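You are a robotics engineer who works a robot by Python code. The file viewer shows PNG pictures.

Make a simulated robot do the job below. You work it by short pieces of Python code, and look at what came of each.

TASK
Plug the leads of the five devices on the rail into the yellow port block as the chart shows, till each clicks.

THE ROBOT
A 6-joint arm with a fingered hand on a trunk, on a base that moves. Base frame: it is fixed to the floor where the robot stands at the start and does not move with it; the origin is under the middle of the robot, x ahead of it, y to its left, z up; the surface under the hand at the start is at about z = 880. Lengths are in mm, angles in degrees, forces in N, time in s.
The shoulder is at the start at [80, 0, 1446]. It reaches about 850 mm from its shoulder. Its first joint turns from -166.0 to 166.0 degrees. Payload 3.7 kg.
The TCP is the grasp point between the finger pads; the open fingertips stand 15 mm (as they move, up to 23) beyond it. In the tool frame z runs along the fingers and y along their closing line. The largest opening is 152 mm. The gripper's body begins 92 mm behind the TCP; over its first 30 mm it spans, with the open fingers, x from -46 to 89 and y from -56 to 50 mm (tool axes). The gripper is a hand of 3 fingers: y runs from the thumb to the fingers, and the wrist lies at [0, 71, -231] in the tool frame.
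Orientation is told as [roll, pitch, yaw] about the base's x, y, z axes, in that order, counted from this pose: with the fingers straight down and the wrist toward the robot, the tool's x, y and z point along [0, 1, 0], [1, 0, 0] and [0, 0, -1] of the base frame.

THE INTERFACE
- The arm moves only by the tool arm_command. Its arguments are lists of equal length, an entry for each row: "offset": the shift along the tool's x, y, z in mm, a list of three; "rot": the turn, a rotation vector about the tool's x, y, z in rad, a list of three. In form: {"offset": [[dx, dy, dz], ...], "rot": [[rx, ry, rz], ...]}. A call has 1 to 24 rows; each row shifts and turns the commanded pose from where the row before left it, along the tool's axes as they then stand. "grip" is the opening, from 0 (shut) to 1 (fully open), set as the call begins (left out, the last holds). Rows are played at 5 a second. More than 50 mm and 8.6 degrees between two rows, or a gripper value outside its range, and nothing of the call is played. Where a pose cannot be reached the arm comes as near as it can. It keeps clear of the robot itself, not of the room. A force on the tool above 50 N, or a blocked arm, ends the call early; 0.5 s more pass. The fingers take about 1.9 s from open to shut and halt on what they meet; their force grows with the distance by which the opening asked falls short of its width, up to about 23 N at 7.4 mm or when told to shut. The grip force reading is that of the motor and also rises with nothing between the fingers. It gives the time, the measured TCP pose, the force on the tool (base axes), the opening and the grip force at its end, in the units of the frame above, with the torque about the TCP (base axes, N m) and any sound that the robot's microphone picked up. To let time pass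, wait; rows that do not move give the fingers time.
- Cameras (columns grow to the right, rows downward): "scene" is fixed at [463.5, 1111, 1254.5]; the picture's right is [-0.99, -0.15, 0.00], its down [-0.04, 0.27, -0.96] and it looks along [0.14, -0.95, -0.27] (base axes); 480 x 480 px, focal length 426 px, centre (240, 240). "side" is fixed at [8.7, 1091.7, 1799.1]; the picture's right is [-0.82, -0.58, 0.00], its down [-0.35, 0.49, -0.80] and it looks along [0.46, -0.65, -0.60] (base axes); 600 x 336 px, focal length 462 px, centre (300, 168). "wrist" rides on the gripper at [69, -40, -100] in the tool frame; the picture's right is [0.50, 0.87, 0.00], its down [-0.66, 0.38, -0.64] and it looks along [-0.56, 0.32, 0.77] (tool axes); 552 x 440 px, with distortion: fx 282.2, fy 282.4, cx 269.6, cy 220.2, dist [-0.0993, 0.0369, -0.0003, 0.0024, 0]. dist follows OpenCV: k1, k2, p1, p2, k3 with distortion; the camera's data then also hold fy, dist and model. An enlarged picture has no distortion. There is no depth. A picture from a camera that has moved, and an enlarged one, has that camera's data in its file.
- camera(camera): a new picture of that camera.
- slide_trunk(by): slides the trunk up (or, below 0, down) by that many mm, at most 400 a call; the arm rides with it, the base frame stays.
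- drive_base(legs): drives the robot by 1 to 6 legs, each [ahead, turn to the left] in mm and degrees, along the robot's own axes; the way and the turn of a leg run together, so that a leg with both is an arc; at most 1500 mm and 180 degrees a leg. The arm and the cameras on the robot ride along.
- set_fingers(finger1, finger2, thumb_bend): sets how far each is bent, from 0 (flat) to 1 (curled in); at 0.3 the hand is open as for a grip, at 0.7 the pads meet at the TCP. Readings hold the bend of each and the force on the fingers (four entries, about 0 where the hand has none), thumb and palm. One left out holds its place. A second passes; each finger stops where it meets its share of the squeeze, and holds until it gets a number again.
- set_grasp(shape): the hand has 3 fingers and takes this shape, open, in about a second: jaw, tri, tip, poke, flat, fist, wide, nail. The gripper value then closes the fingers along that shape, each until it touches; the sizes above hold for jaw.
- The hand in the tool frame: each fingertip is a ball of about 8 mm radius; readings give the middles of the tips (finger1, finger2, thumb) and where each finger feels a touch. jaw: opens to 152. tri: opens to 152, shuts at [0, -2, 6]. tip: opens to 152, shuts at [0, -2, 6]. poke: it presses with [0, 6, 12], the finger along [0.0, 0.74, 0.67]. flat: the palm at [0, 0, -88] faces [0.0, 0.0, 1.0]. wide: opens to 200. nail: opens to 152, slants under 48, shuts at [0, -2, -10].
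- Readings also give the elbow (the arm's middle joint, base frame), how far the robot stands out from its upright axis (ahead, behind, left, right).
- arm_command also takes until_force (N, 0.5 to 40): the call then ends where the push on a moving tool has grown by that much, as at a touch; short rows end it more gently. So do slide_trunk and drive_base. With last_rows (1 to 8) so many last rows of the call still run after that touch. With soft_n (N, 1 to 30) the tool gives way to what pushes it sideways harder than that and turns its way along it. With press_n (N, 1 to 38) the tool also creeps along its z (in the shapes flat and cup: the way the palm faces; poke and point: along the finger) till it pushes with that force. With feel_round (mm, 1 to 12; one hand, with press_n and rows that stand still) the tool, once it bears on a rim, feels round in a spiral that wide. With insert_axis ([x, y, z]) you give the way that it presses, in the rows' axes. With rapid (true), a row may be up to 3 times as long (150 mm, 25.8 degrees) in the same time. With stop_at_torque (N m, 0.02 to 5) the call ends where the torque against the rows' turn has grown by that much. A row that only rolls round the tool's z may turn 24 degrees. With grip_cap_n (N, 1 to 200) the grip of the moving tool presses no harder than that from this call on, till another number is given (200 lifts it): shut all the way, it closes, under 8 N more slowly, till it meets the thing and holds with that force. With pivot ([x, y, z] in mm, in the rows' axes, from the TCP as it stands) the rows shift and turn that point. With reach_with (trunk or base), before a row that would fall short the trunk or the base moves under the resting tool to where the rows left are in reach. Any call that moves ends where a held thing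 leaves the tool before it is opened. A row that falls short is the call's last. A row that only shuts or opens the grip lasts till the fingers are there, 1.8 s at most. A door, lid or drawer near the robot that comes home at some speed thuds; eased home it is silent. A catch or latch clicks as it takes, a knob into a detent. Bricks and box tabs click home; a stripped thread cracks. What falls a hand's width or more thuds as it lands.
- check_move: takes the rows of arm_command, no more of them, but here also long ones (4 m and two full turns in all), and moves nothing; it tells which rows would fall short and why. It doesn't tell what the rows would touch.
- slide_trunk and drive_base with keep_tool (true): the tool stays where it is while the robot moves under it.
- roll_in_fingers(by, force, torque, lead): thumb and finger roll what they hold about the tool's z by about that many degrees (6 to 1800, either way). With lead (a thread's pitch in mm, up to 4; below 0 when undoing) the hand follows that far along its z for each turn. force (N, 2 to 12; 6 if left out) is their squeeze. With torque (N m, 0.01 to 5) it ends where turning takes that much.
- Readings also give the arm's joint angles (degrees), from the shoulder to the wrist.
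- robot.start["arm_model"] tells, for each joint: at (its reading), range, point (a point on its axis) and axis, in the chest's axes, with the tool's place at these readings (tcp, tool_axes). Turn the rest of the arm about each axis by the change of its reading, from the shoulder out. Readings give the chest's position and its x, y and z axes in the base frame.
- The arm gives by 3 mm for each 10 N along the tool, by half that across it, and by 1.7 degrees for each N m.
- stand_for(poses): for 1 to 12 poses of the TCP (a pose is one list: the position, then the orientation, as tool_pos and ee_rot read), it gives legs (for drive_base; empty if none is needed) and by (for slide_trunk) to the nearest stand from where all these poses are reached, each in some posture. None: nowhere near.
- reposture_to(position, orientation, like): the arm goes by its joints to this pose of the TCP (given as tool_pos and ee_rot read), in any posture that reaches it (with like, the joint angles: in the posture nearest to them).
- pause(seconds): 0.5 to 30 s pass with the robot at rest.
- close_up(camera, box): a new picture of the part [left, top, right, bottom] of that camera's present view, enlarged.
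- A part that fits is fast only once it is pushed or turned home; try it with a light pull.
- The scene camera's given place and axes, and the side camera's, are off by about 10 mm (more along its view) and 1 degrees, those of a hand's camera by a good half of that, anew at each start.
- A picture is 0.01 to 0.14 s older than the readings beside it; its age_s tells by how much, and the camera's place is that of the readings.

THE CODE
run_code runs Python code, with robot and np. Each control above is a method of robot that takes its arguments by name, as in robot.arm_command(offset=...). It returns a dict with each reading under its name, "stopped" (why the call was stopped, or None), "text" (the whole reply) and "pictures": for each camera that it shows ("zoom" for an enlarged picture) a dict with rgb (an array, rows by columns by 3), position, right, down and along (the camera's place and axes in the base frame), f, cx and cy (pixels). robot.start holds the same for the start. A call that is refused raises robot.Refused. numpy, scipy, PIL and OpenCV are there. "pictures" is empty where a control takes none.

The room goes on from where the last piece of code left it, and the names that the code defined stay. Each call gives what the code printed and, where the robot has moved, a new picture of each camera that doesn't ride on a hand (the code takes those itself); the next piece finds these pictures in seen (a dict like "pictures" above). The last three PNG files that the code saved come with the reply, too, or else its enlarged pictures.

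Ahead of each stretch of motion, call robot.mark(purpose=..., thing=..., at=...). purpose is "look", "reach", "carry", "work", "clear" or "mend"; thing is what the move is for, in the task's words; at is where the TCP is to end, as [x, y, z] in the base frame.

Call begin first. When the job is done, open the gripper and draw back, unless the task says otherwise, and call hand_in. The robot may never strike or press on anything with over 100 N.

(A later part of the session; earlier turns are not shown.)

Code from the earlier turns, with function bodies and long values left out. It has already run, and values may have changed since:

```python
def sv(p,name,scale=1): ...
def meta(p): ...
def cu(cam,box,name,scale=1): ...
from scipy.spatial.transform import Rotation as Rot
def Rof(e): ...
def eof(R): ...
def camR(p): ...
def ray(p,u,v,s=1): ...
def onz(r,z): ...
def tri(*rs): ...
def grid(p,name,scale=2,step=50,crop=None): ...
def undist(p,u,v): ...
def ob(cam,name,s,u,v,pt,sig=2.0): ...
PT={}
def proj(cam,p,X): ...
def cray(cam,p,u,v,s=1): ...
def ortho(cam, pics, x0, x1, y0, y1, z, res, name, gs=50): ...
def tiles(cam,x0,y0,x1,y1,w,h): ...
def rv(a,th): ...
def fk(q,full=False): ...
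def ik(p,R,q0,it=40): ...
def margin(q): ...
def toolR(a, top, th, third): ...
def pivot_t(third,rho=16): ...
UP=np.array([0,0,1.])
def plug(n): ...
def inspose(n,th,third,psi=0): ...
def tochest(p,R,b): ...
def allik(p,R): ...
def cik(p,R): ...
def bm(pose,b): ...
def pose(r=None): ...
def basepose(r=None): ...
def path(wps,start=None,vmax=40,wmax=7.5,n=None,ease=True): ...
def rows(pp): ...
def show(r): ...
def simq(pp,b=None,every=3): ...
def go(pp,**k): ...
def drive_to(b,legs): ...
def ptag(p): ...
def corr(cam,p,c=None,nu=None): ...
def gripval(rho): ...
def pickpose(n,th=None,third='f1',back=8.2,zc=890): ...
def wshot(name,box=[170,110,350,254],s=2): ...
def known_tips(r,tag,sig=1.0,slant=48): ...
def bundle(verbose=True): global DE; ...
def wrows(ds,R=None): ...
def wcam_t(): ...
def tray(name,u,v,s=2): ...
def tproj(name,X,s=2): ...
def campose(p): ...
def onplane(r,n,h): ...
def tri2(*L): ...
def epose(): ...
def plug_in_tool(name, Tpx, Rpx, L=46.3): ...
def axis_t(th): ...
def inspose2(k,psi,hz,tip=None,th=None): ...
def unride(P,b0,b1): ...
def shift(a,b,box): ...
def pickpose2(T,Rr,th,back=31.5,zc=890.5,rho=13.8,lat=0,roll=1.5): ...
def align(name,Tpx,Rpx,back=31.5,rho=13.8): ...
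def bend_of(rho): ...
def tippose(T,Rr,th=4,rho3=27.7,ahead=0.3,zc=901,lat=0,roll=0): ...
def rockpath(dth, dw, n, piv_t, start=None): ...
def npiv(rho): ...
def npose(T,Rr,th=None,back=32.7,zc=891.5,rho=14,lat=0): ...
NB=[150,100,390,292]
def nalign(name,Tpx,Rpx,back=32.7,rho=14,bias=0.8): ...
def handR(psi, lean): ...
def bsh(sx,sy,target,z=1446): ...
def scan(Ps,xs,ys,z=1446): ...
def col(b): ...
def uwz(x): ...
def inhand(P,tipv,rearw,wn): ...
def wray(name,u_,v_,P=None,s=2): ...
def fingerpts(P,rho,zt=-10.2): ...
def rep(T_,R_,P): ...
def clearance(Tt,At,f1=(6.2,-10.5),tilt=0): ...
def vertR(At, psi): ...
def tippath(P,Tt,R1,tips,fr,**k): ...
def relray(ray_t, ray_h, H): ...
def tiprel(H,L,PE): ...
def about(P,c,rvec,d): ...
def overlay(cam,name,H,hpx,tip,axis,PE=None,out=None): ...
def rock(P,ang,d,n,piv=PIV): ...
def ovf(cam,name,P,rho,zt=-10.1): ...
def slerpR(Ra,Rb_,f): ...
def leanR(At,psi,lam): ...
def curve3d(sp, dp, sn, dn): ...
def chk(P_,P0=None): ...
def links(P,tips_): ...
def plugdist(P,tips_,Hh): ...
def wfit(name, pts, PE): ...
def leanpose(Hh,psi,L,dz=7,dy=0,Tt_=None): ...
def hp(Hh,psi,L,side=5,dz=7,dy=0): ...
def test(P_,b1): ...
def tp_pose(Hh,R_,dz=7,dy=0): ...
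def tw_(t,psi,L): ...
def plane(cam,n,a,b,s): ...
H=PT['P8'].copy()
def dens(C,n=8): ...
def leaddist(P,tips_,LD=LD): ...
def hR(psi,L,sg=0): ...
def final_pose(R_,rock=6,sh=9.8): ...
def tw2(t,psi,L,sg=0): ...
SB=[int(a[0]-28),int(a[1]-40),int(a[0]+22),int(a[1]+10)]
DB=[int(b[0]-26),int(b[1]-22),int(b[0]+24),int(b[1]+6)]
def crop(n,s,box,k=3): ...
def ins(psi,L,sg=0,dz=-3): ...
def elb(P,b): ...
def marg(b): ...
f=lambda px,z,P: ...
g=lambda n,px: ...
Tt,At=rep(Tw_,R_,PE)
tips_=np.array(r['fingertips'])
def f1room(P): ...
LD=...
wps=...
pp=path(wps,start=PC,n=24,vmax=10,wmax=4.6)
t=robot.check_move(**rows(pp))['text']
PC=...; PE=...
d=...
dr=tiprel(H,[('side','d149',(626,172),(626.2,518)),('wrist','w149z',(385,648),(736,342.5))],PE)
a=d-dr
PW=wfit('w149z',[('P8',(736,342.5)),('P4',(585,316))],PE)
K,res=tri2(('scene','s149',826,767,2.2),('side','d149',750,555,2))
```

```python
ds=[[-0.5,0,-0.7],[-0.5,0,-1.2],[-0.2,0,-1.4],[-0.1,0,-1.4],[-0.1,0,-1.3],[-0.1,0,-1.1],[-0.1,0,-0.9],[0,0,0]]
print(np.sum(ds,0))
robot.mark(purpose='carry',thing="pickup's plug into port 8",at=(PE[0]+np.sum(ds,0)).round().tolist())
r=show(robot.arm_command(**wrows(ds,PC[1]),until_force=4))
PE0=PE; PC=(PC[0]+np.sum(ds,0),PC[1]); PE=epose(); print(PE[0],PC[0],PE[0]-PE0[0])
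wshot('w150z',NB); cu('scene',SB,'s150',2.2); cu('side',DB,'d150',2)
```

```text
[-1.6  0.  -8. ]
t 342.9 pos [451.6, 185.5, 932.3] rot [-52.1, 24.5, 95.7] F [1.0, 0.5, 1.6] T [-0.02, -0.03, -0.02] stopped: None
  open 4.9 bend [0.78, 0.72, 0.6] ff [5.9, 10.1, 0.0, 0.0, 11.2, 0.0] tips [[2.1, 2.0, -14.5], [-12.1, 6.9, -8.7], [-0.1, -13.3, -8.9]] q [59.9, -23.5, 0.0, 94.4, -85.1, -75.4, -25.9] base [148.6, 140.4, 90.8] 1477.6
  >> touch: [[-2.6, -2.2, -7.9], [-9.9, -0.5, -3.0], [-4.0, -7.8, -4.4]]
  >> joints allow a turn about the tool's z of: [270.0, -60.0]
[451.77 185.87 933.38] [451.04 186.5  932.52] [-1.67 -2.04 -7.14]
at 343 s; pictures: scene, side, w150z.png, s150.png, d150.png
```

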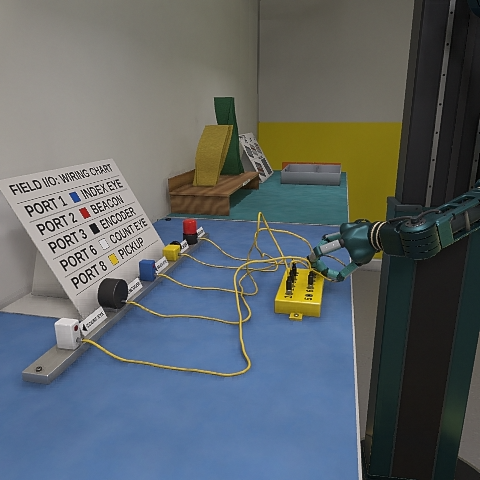

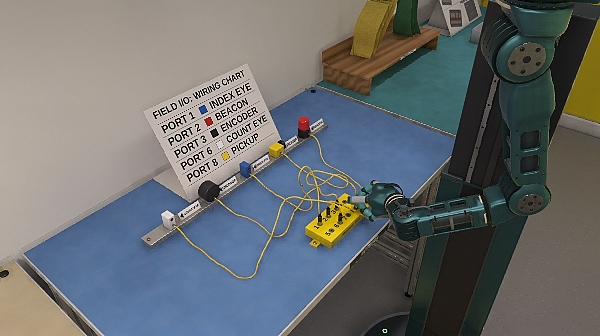

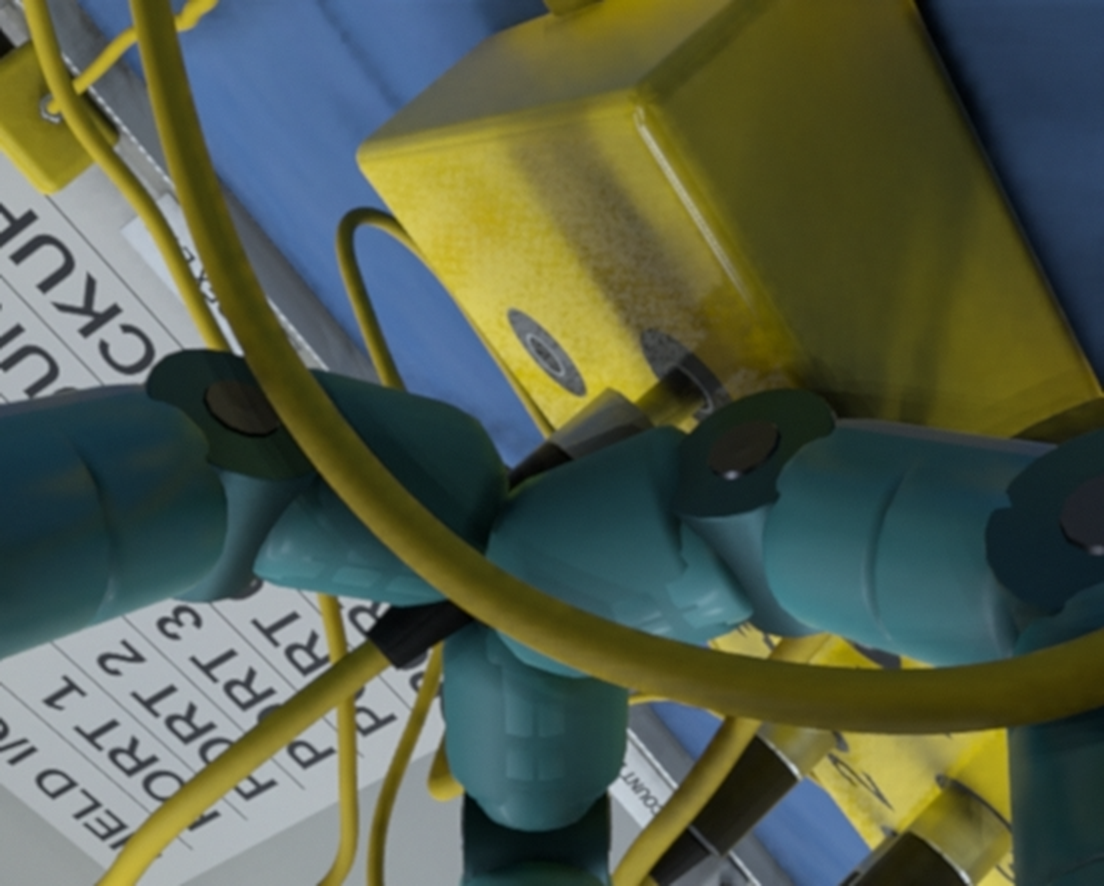

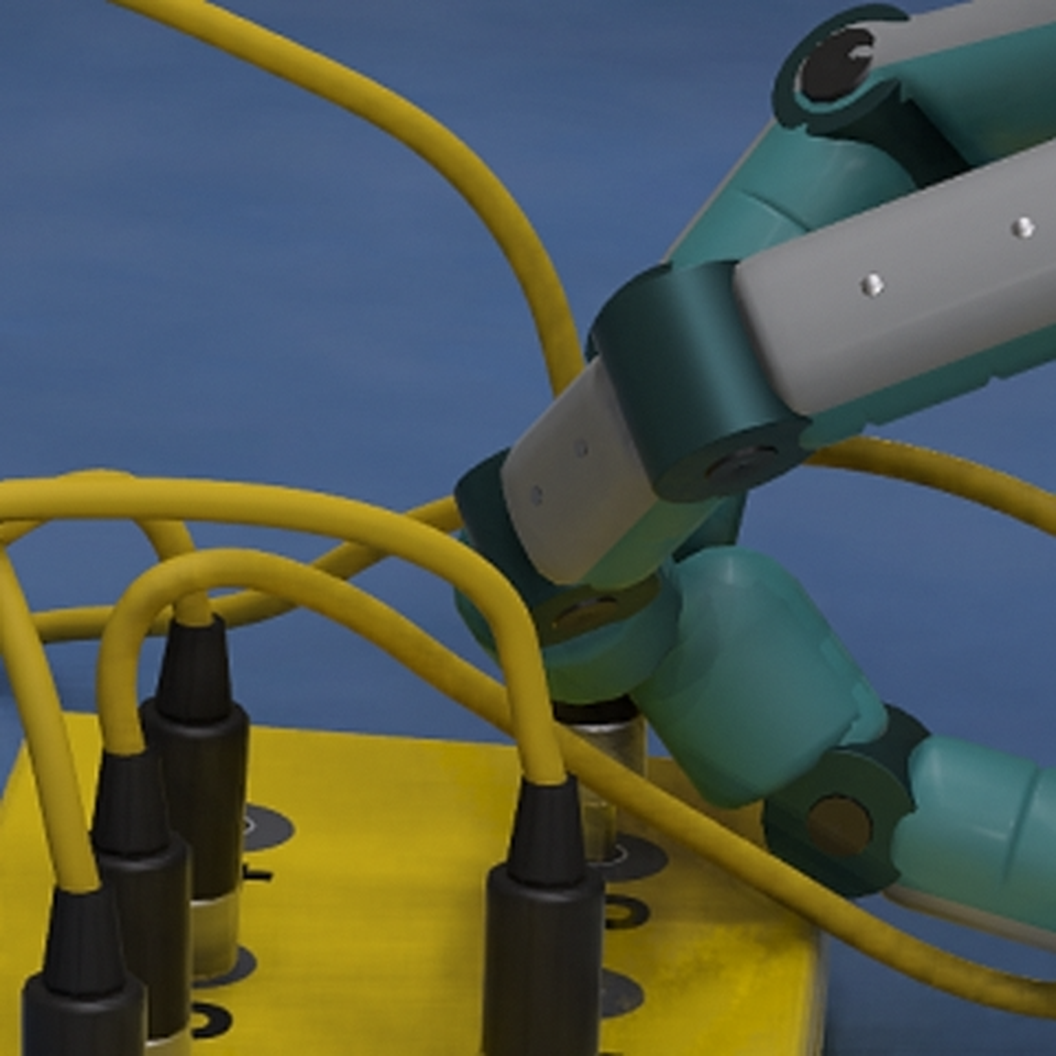

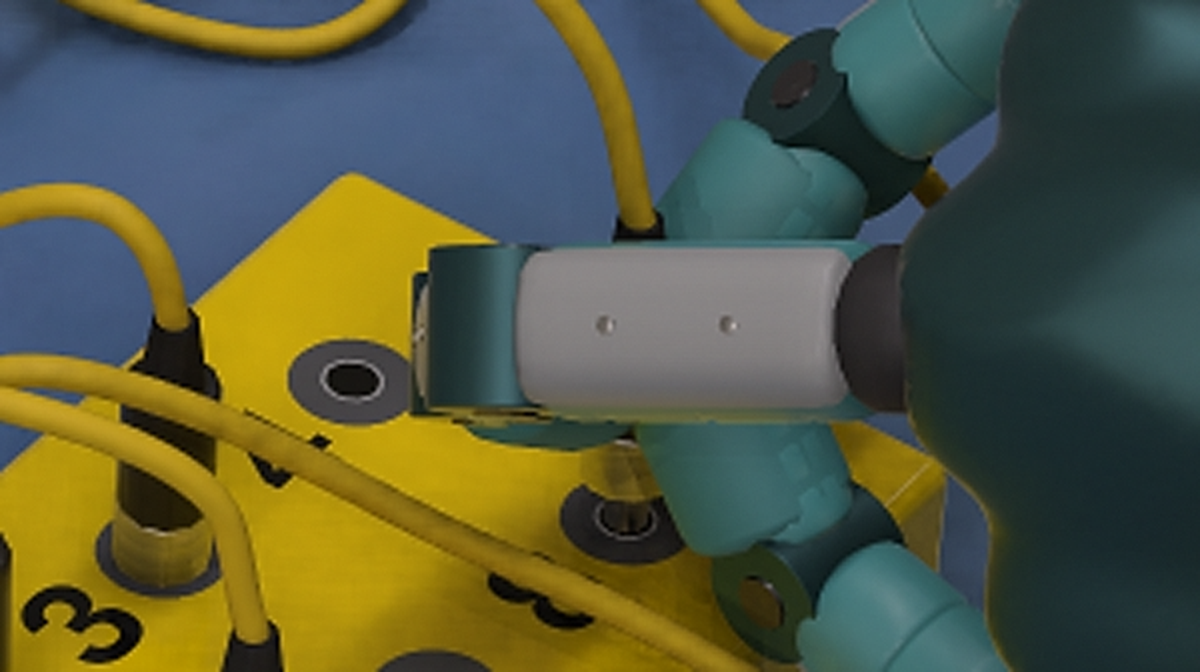

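```python
P=PC; cT=np.array([-7.0,-4.1,-3.7]); c=P[0]+P[1]@cT
rvec=np.degrees(Rot.from_matrix(hR(-12.5,49.5,0)@P[1].T).as_rotvec()); print(rvec)
hd=np.array([-0.99,0.12,0])
steps=[(0.8,0.25,0),(2,0.7,-0.1),(3.5,1.3,-0.4),(5,1.8,-0.9),(6,2.1,-1.5),(6.5,2.2,-2.1),(6.5,2.2,-2.6),(6.5,2.2,-2.9),(6.5,2.2,-2.9)]
pp=[P]+[about(P,c,rvec*a_/6.5,hd*dx+UP*dz) for a_,dx,dz in steps]
t=robot.check_move(**rows(pp))['text']; print(t[:50])
if t.startswith('every'):
    robot.mark(purpose='work',thing="pickup's plug into port 8",at=pp[-1][0].round().tolist())
    r=go(pp,until_force=5)
    PC=pp[-1]; PE=epose(); print(PE[0],PC[0])
    wshot('w151z',NB); cu('scene',SB,'s151',2.2); cu('side',DB,'d151',2)
```

```text
[1.41 6.35 0.  ]
every row is in reach
fingertips at the last pose,
t 344.9 pos [447.6, 187.0, 931.7] rot [-45.5, 22.5, 98.4] F [1.4, 0.0, 4.6] T [0.01, -0.06, 0.01] stopped: None
  open 5.1 bend [0.78, 0.72, 0.6] ff [4.8, 11.8, 0.0, 0.1, 13.1, 0.0] tips [[3.8, 2.3, -15.4], [-12.1, 6.9, -8.7], [-0.1, -13.3, -8.9]] q [62.6, -23.9, 0.0, 99.6, -79.0, -72.9, -36.3] base [148.6, 140.4, 90.8] 1477.6
  >> touch: [[-2.4, -2.7, -7.8], [-9.9, 1.7, -3.3], [-4.2, -8.5, -3.7]]
  >> joints allow a turn about the tool's z of: [270.0, -60.0]
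[447.62 187.16 932.8 ] [447.89 186.98 929.84]
at 345 s; pictures: scene, side, w151z.png, s151.png, d151.png
```

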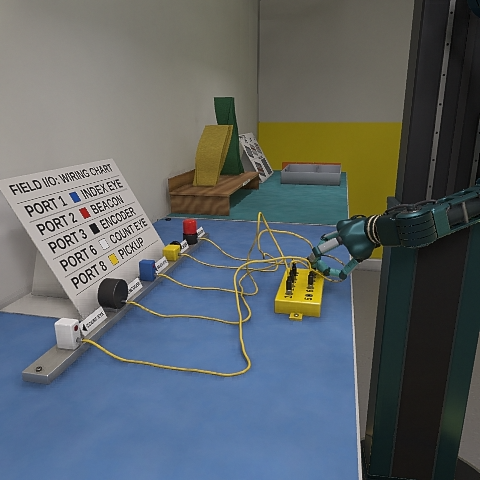

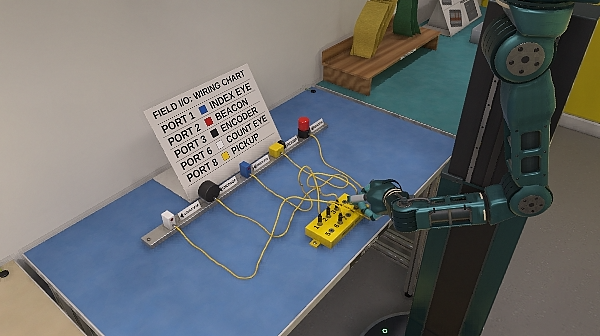

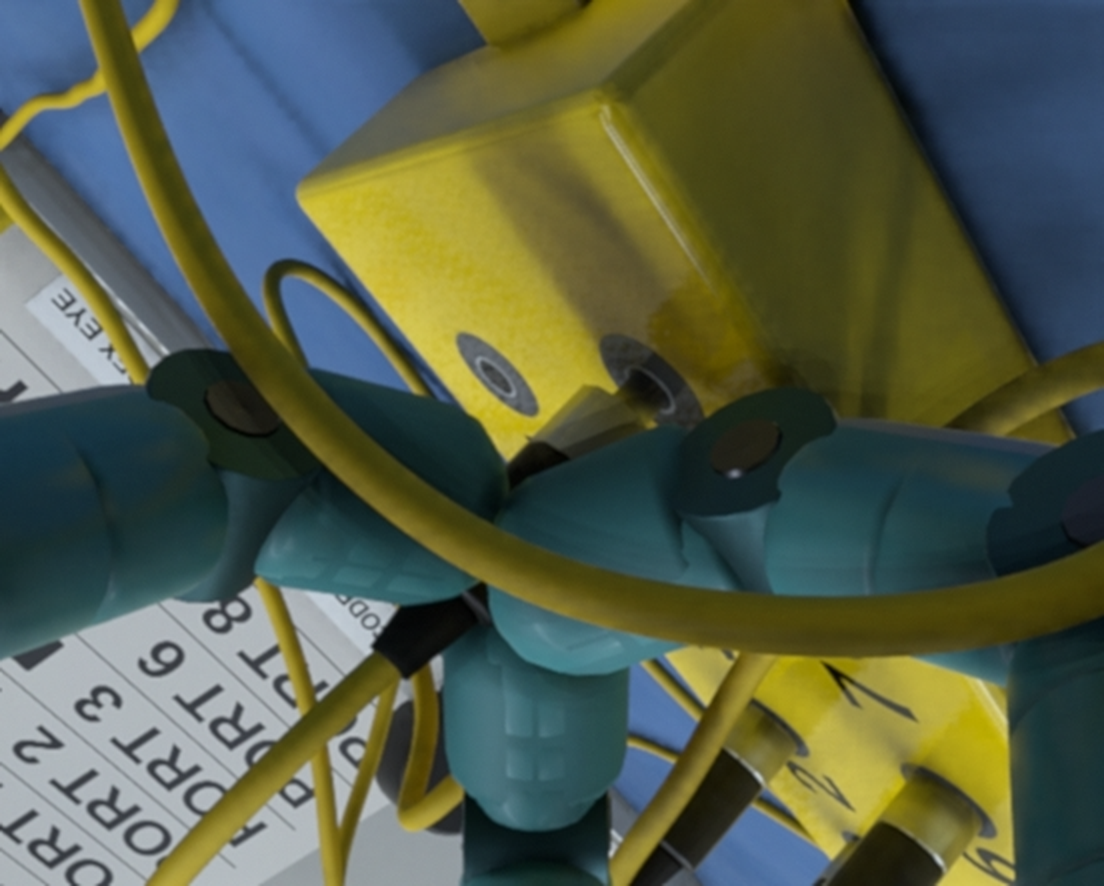

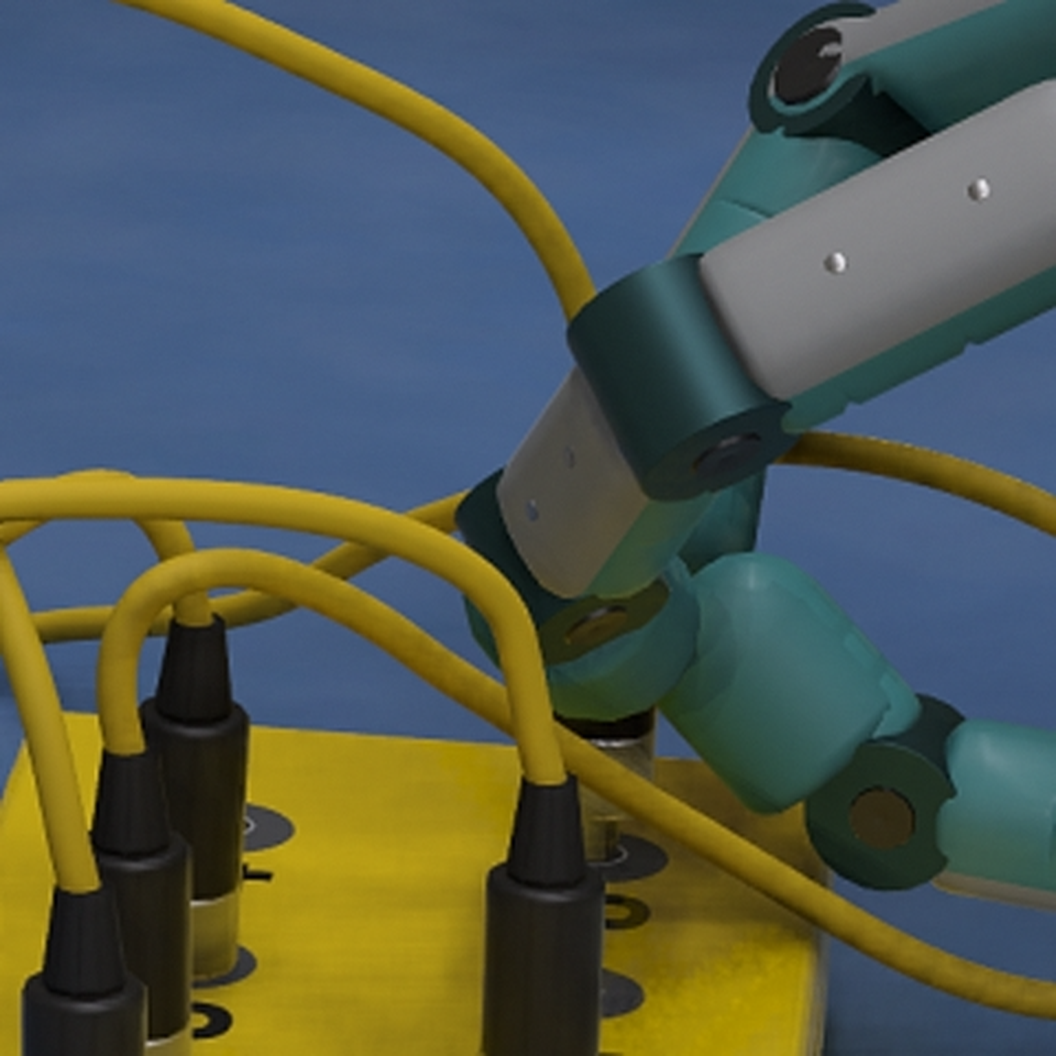

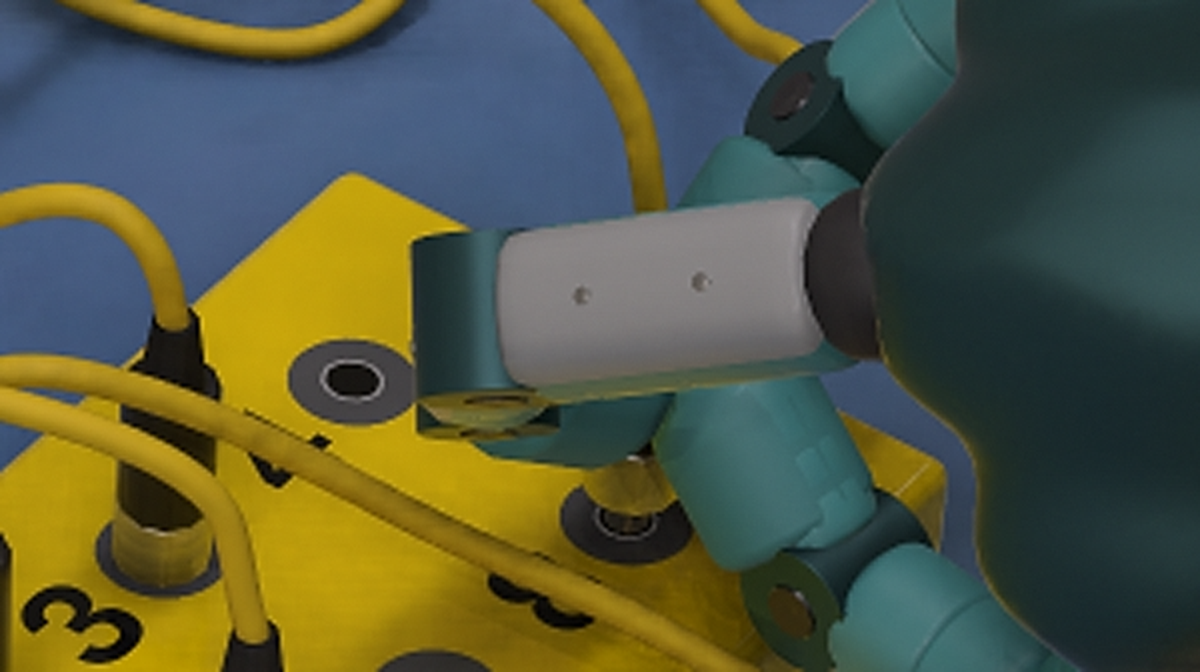

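```python
P=PC; cT=np.array([-7.2,-4.0,-4.0]); c=P[0]+P[1]@cT
rvec=np.degrees(Rot.from_matrix(hR(-12.5,34.5,0)@P[1].T).as_rotvec()); print(rvec)
steps=[(1.2,0.05,0.2),(3.8,0.2,0.4),(7,0.4,0.5),(10.2,0.6,0.5),(13,0.8,0.5),(14.6,0.9,0.5),(15,0.9,0.5)]
pp=[P]+[about(P,c,rvec*a_/15,hd*dx+UP*dz) for a_,dx,dz in steps]
t=robot.check_move(**rows(pp))['text']; print(t[:50])
if t.startswith('every'):
    r=go(pp,until_force=5)
    PC=pp[-1]; PE=epose(); print(PE[0],PC[0])
    wshot('w152z',NB); cu('scene',SB,'s152',2.2); cu('side',DB,'d152',2)
```

```text
[ 3.25 14.64 -0.  ]
every row is in reach
fingertips at the last pose,
t 346.8 pos [446.1, 189.5, 932.4] rot [-30.9, 16.6, 103.1] F [3.1, -0.8, 3.0] T [-0.03, -0.06, 0.02] stopped: None
  open 5.0 bend [0.77, 0.72, 0.6] ff [3.1, 14.3, 0.1, 0.1, 15.0, 0.1] tips [[4.4, 2.1, -13.9], [-12.7, 7.0, -8.2], [0.0, -13.5, -7.7]] q [70.4, -21.4, 0.0, 108.9, -62.9, -72.3, -62.8] base [148.6, 140.4, 90.8] 1477.6
  >> touch: [[-0.9, -0.5, -7.5], [-9.8, 1.2, -2.2], [-4.5, -7.7, -4.1]]
  >> joints allow a turn about the tool's z of: [280.0, -60.0]
[446.28 189.27 932.41] [444.84 187.57 931.24]
at 347 s; pictures: scene, side, w152z.png, s152.png, d152.png
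```

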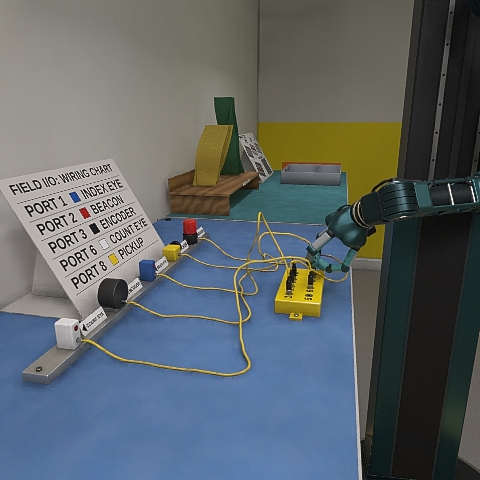

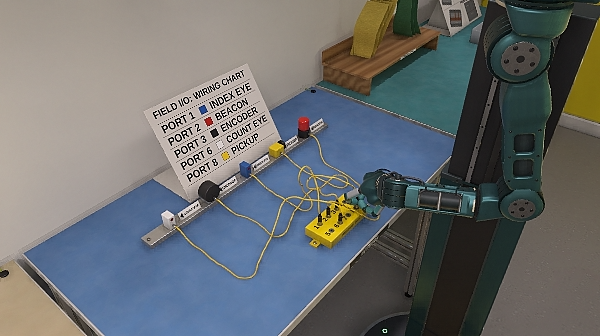

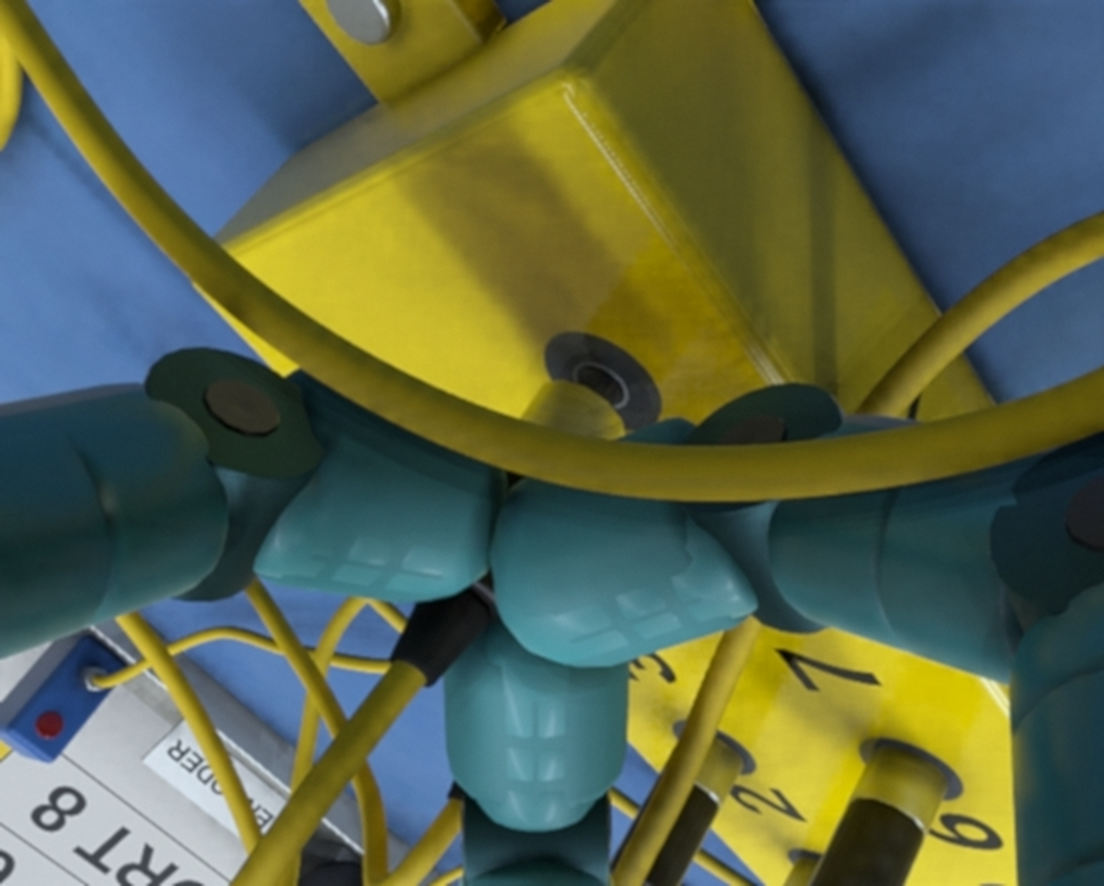

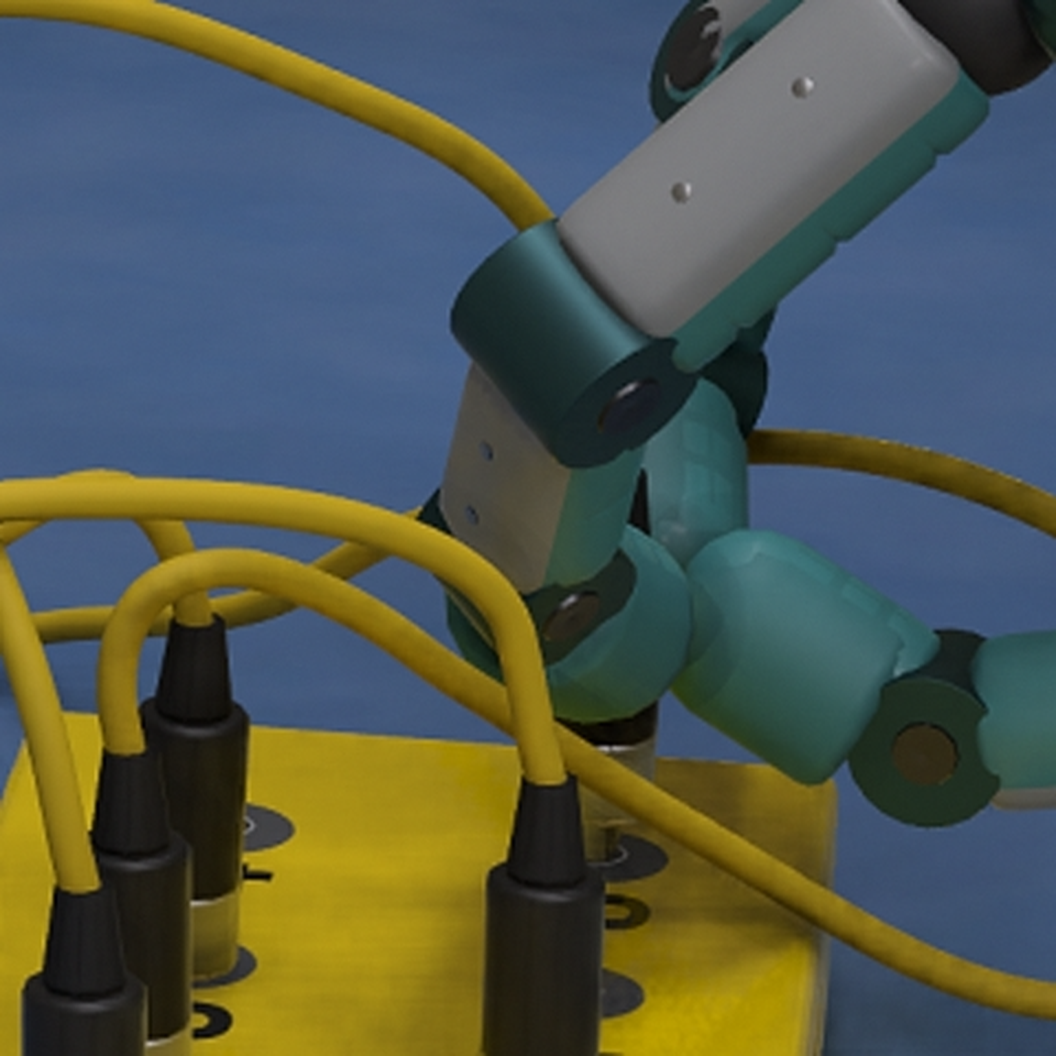

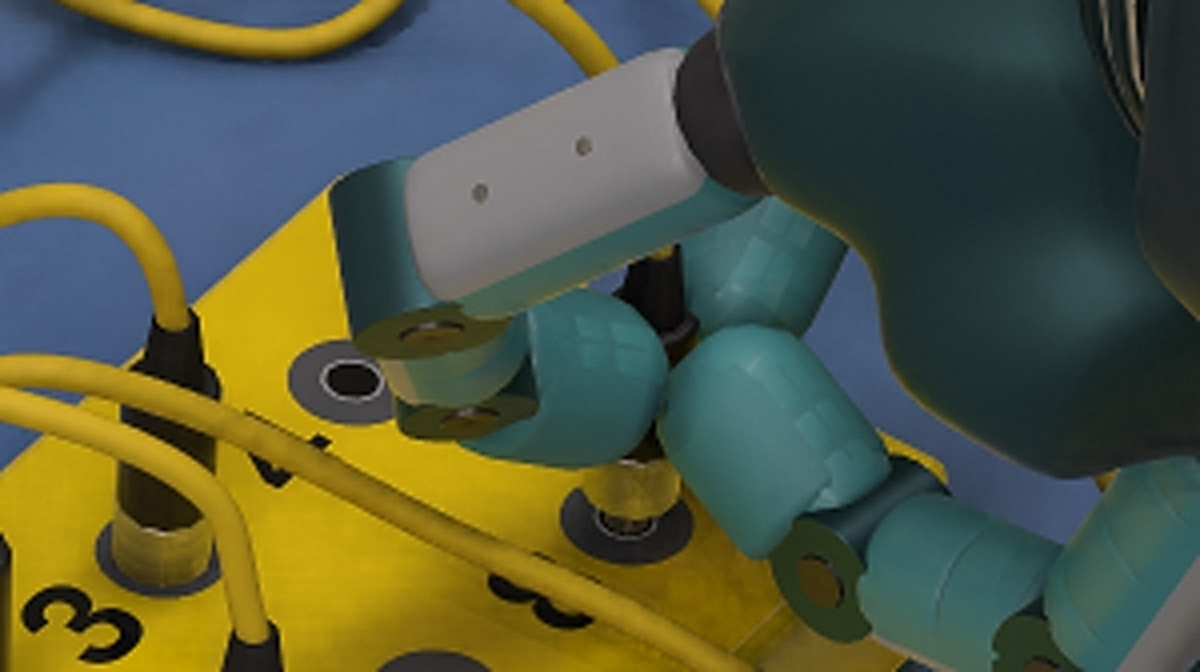

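```python
tips_=np.array(r['fingertips']); Pl=(PE[0]+[1,0,-6],PE[1]); print(leaddist(Pl,tips_,LD),plugdist(Pl,tips_,PT['P3']),f1room(Pl))
ds=[[0.4,-0.1,0],[0.4,-0.1,0],[0,0,-0.4],[0.05,0,-0.9]]+[[0.1,0,-1.2]]*6+[[0.05,0,-0.9]]+[[0,0,0]]*2
print(np.sum(ds,0))
robot.mark(purpose='work',thing="press pickup's plug home in port 8",at=[447,189,927])
r=show(robot.arm_command(**wrows(ds,PC[1]),grip=0,grip_cap_n=18,until_force=19))
PC=(PC[0]+np.sum(ds,0),PC[1]); PE=epose(); print(PE[0],PC[0])
wshot('w153z',NB); cu('scene',SB,'s153',2.2); cu('side',DB,'d153',2)
```

```text
{'f1': (4, 2), 'f2': (2, 7), 'th': (4, 9)} {'f1': np.float64(49.9), 'f2': np.float64(18.2), 'th': np.float64(49.7)} [np.float64(9.7), np.float64(7.7), np.float64(41.0), np.float64(14.8)]
[ 1.5 -0.2 -9.4]
t 350.1 pos [448.0, 187.6, 926.1] rot [-31.2, 16.6, 103.1] F [2.3, -0.5, 8.7] T [-0.01, -0.05, 0.03] stopped: None
  open 4.8 bend [0.79, 0.72, 0.6] ff [14.1, 17.5, 0.0, 0.0, 20.3, 0.0] tips [[2.0, 0.6, -15.9], [-12.6, 7.4, -9.1], [-0.2, -12.7, -8.8]] q [70.8, -21.0, 0.0, 107.2, -63.4, -71.2, -61.6] base [148.6, 140.4, 90.8] 1477.6
  >> mean force: [2.64, -0.45, 8.68]
  >> touch: [[-2.7, -2.2, -10.1], [-9.9, 0.1, -3.9], [-4.3, -8.0, -3.5]]
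  >> joints allow a turn about the tool's z of: [280.0, -60.0]
[448.15 187.77 927.06] [446.34 187.37 921.84]
at 350 s; pictures: scene, side, w153z.png, s153.png, d153.png
```

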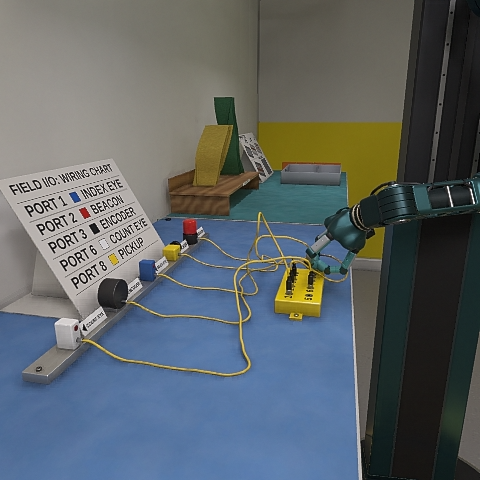

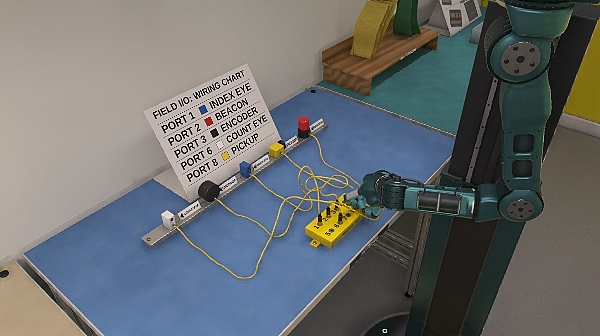

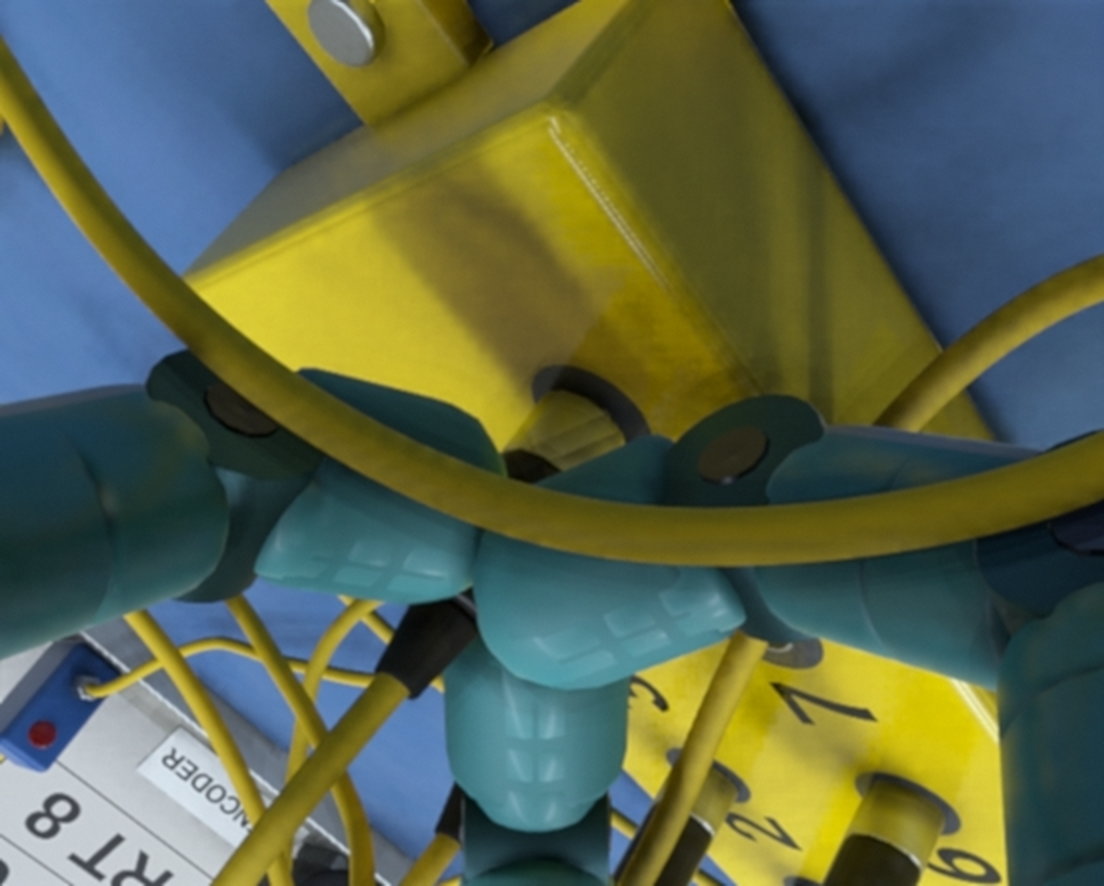

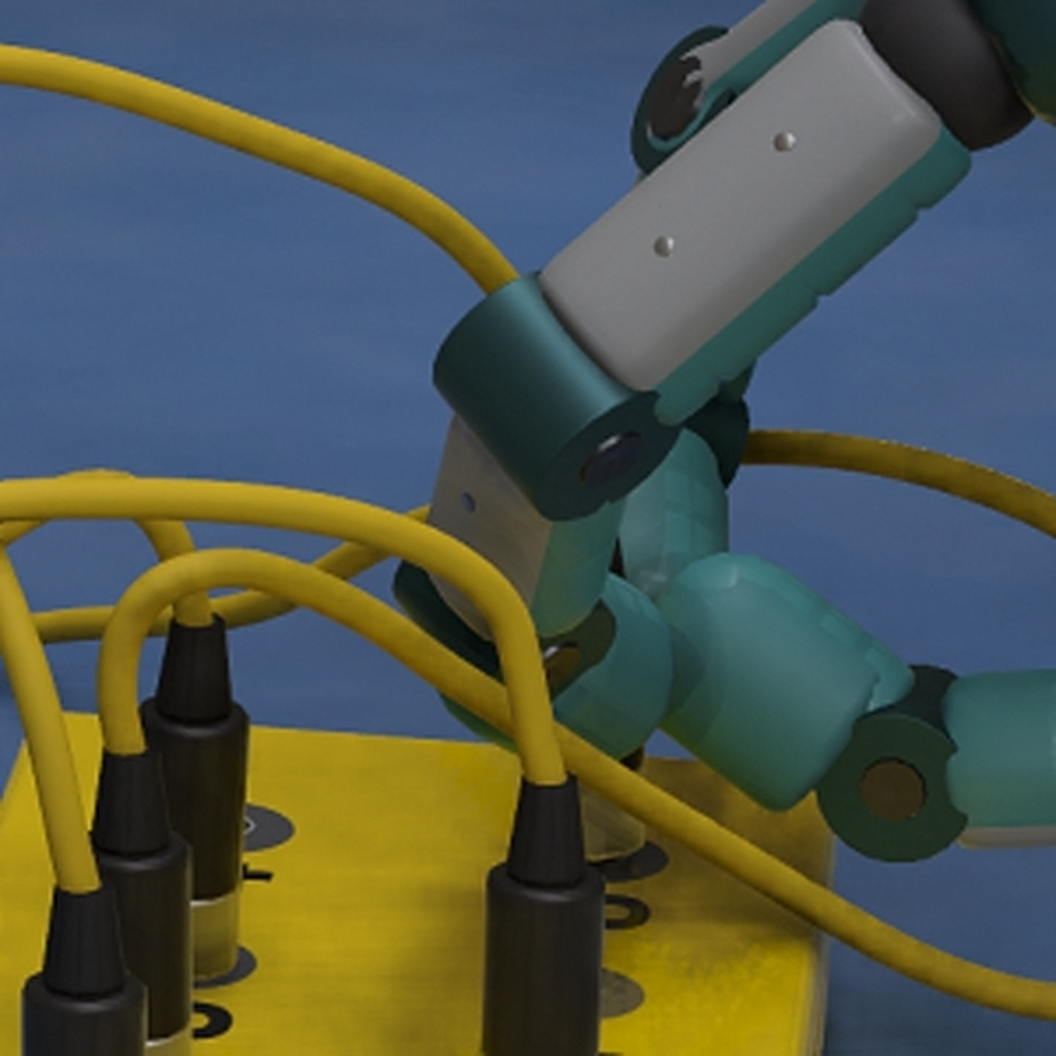

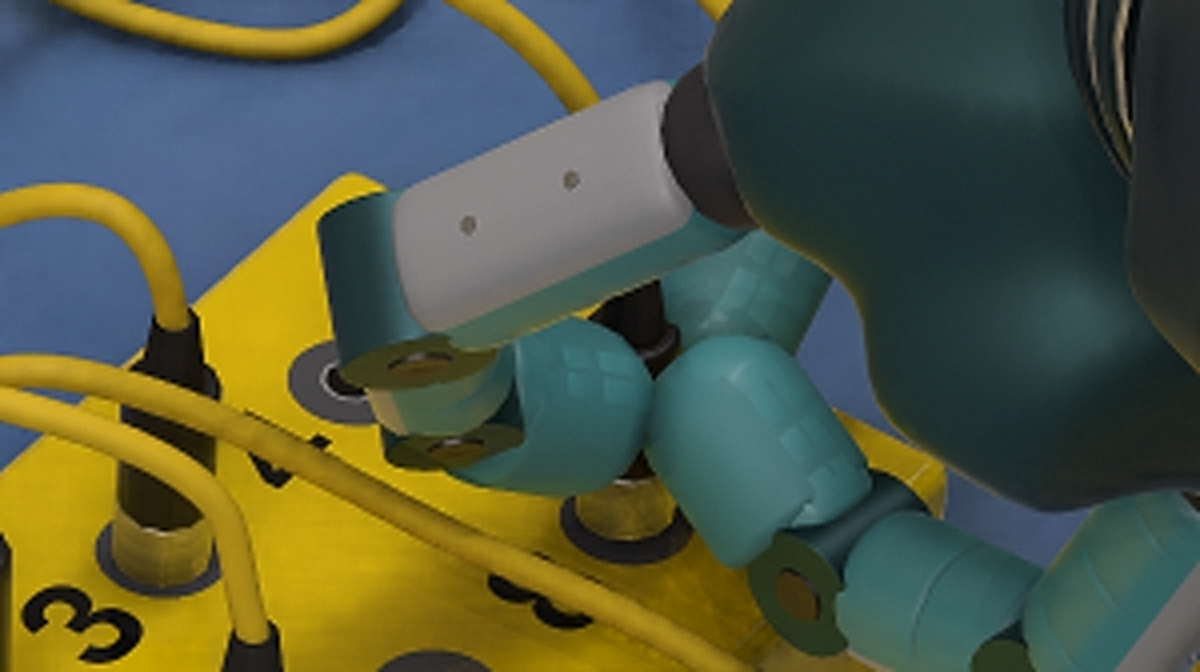

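```python
ds=[[-0.1,0,-0.6],[-0.15,0,-1.0],[-0.15,0,-1.0],[-0.1,0,-0.9],[0,0,-0.6],[0,0,0],[0,0,0]]
r=show(robot.arm_command(**wrows(ds,PC[1]),until_force=13))
PC=(PC[0]+np.sum(ds,0),PC[1]); PE=epose(); print(PE[0],PC[0])
wshot('w154z',NB); cu('scene',SB,'s154',2.2); cu('side',DB,'d154',2)
```

```text
t 352.0 pos [446.0, 187.2, 923.5] rot [-31.4, 16.7, 103.0] F [2.9, -0.2, 13.4] T [-0.06, -0.11, 0.02] stopped: None
  open 4.7 bend [0.79, 0.72, 0.6] ff [16.7, 18.7, 0.0, 0.1, 21.9, 0.1] tips [[3.0, 1.4, -15.7], [-12.6, 7.4, -9.1], [-0.2, -12.7, -8.8]] q [70.6, -21.1, 0.0, 106.7, -63.8, -71.0, -60.7] base [148.6, 140.4, 90.8] 1477.9
  >> mean force: [2.48, -0.65, 13.9]
  >> touch: [[-2.9, -2.3, -10.7], [-10.0, 1.1, -2.7], [-3.9, -7.4, -3.4]]
  >> joints allow a turn about the tool's z of: [280.0, -60.0]
  >> heard: snap
[447.06 187.85 924.37] [445.84 187.37 917.74]
at 352 s; pictures: scene, side, w154z.png, s154.png, d154.png
```

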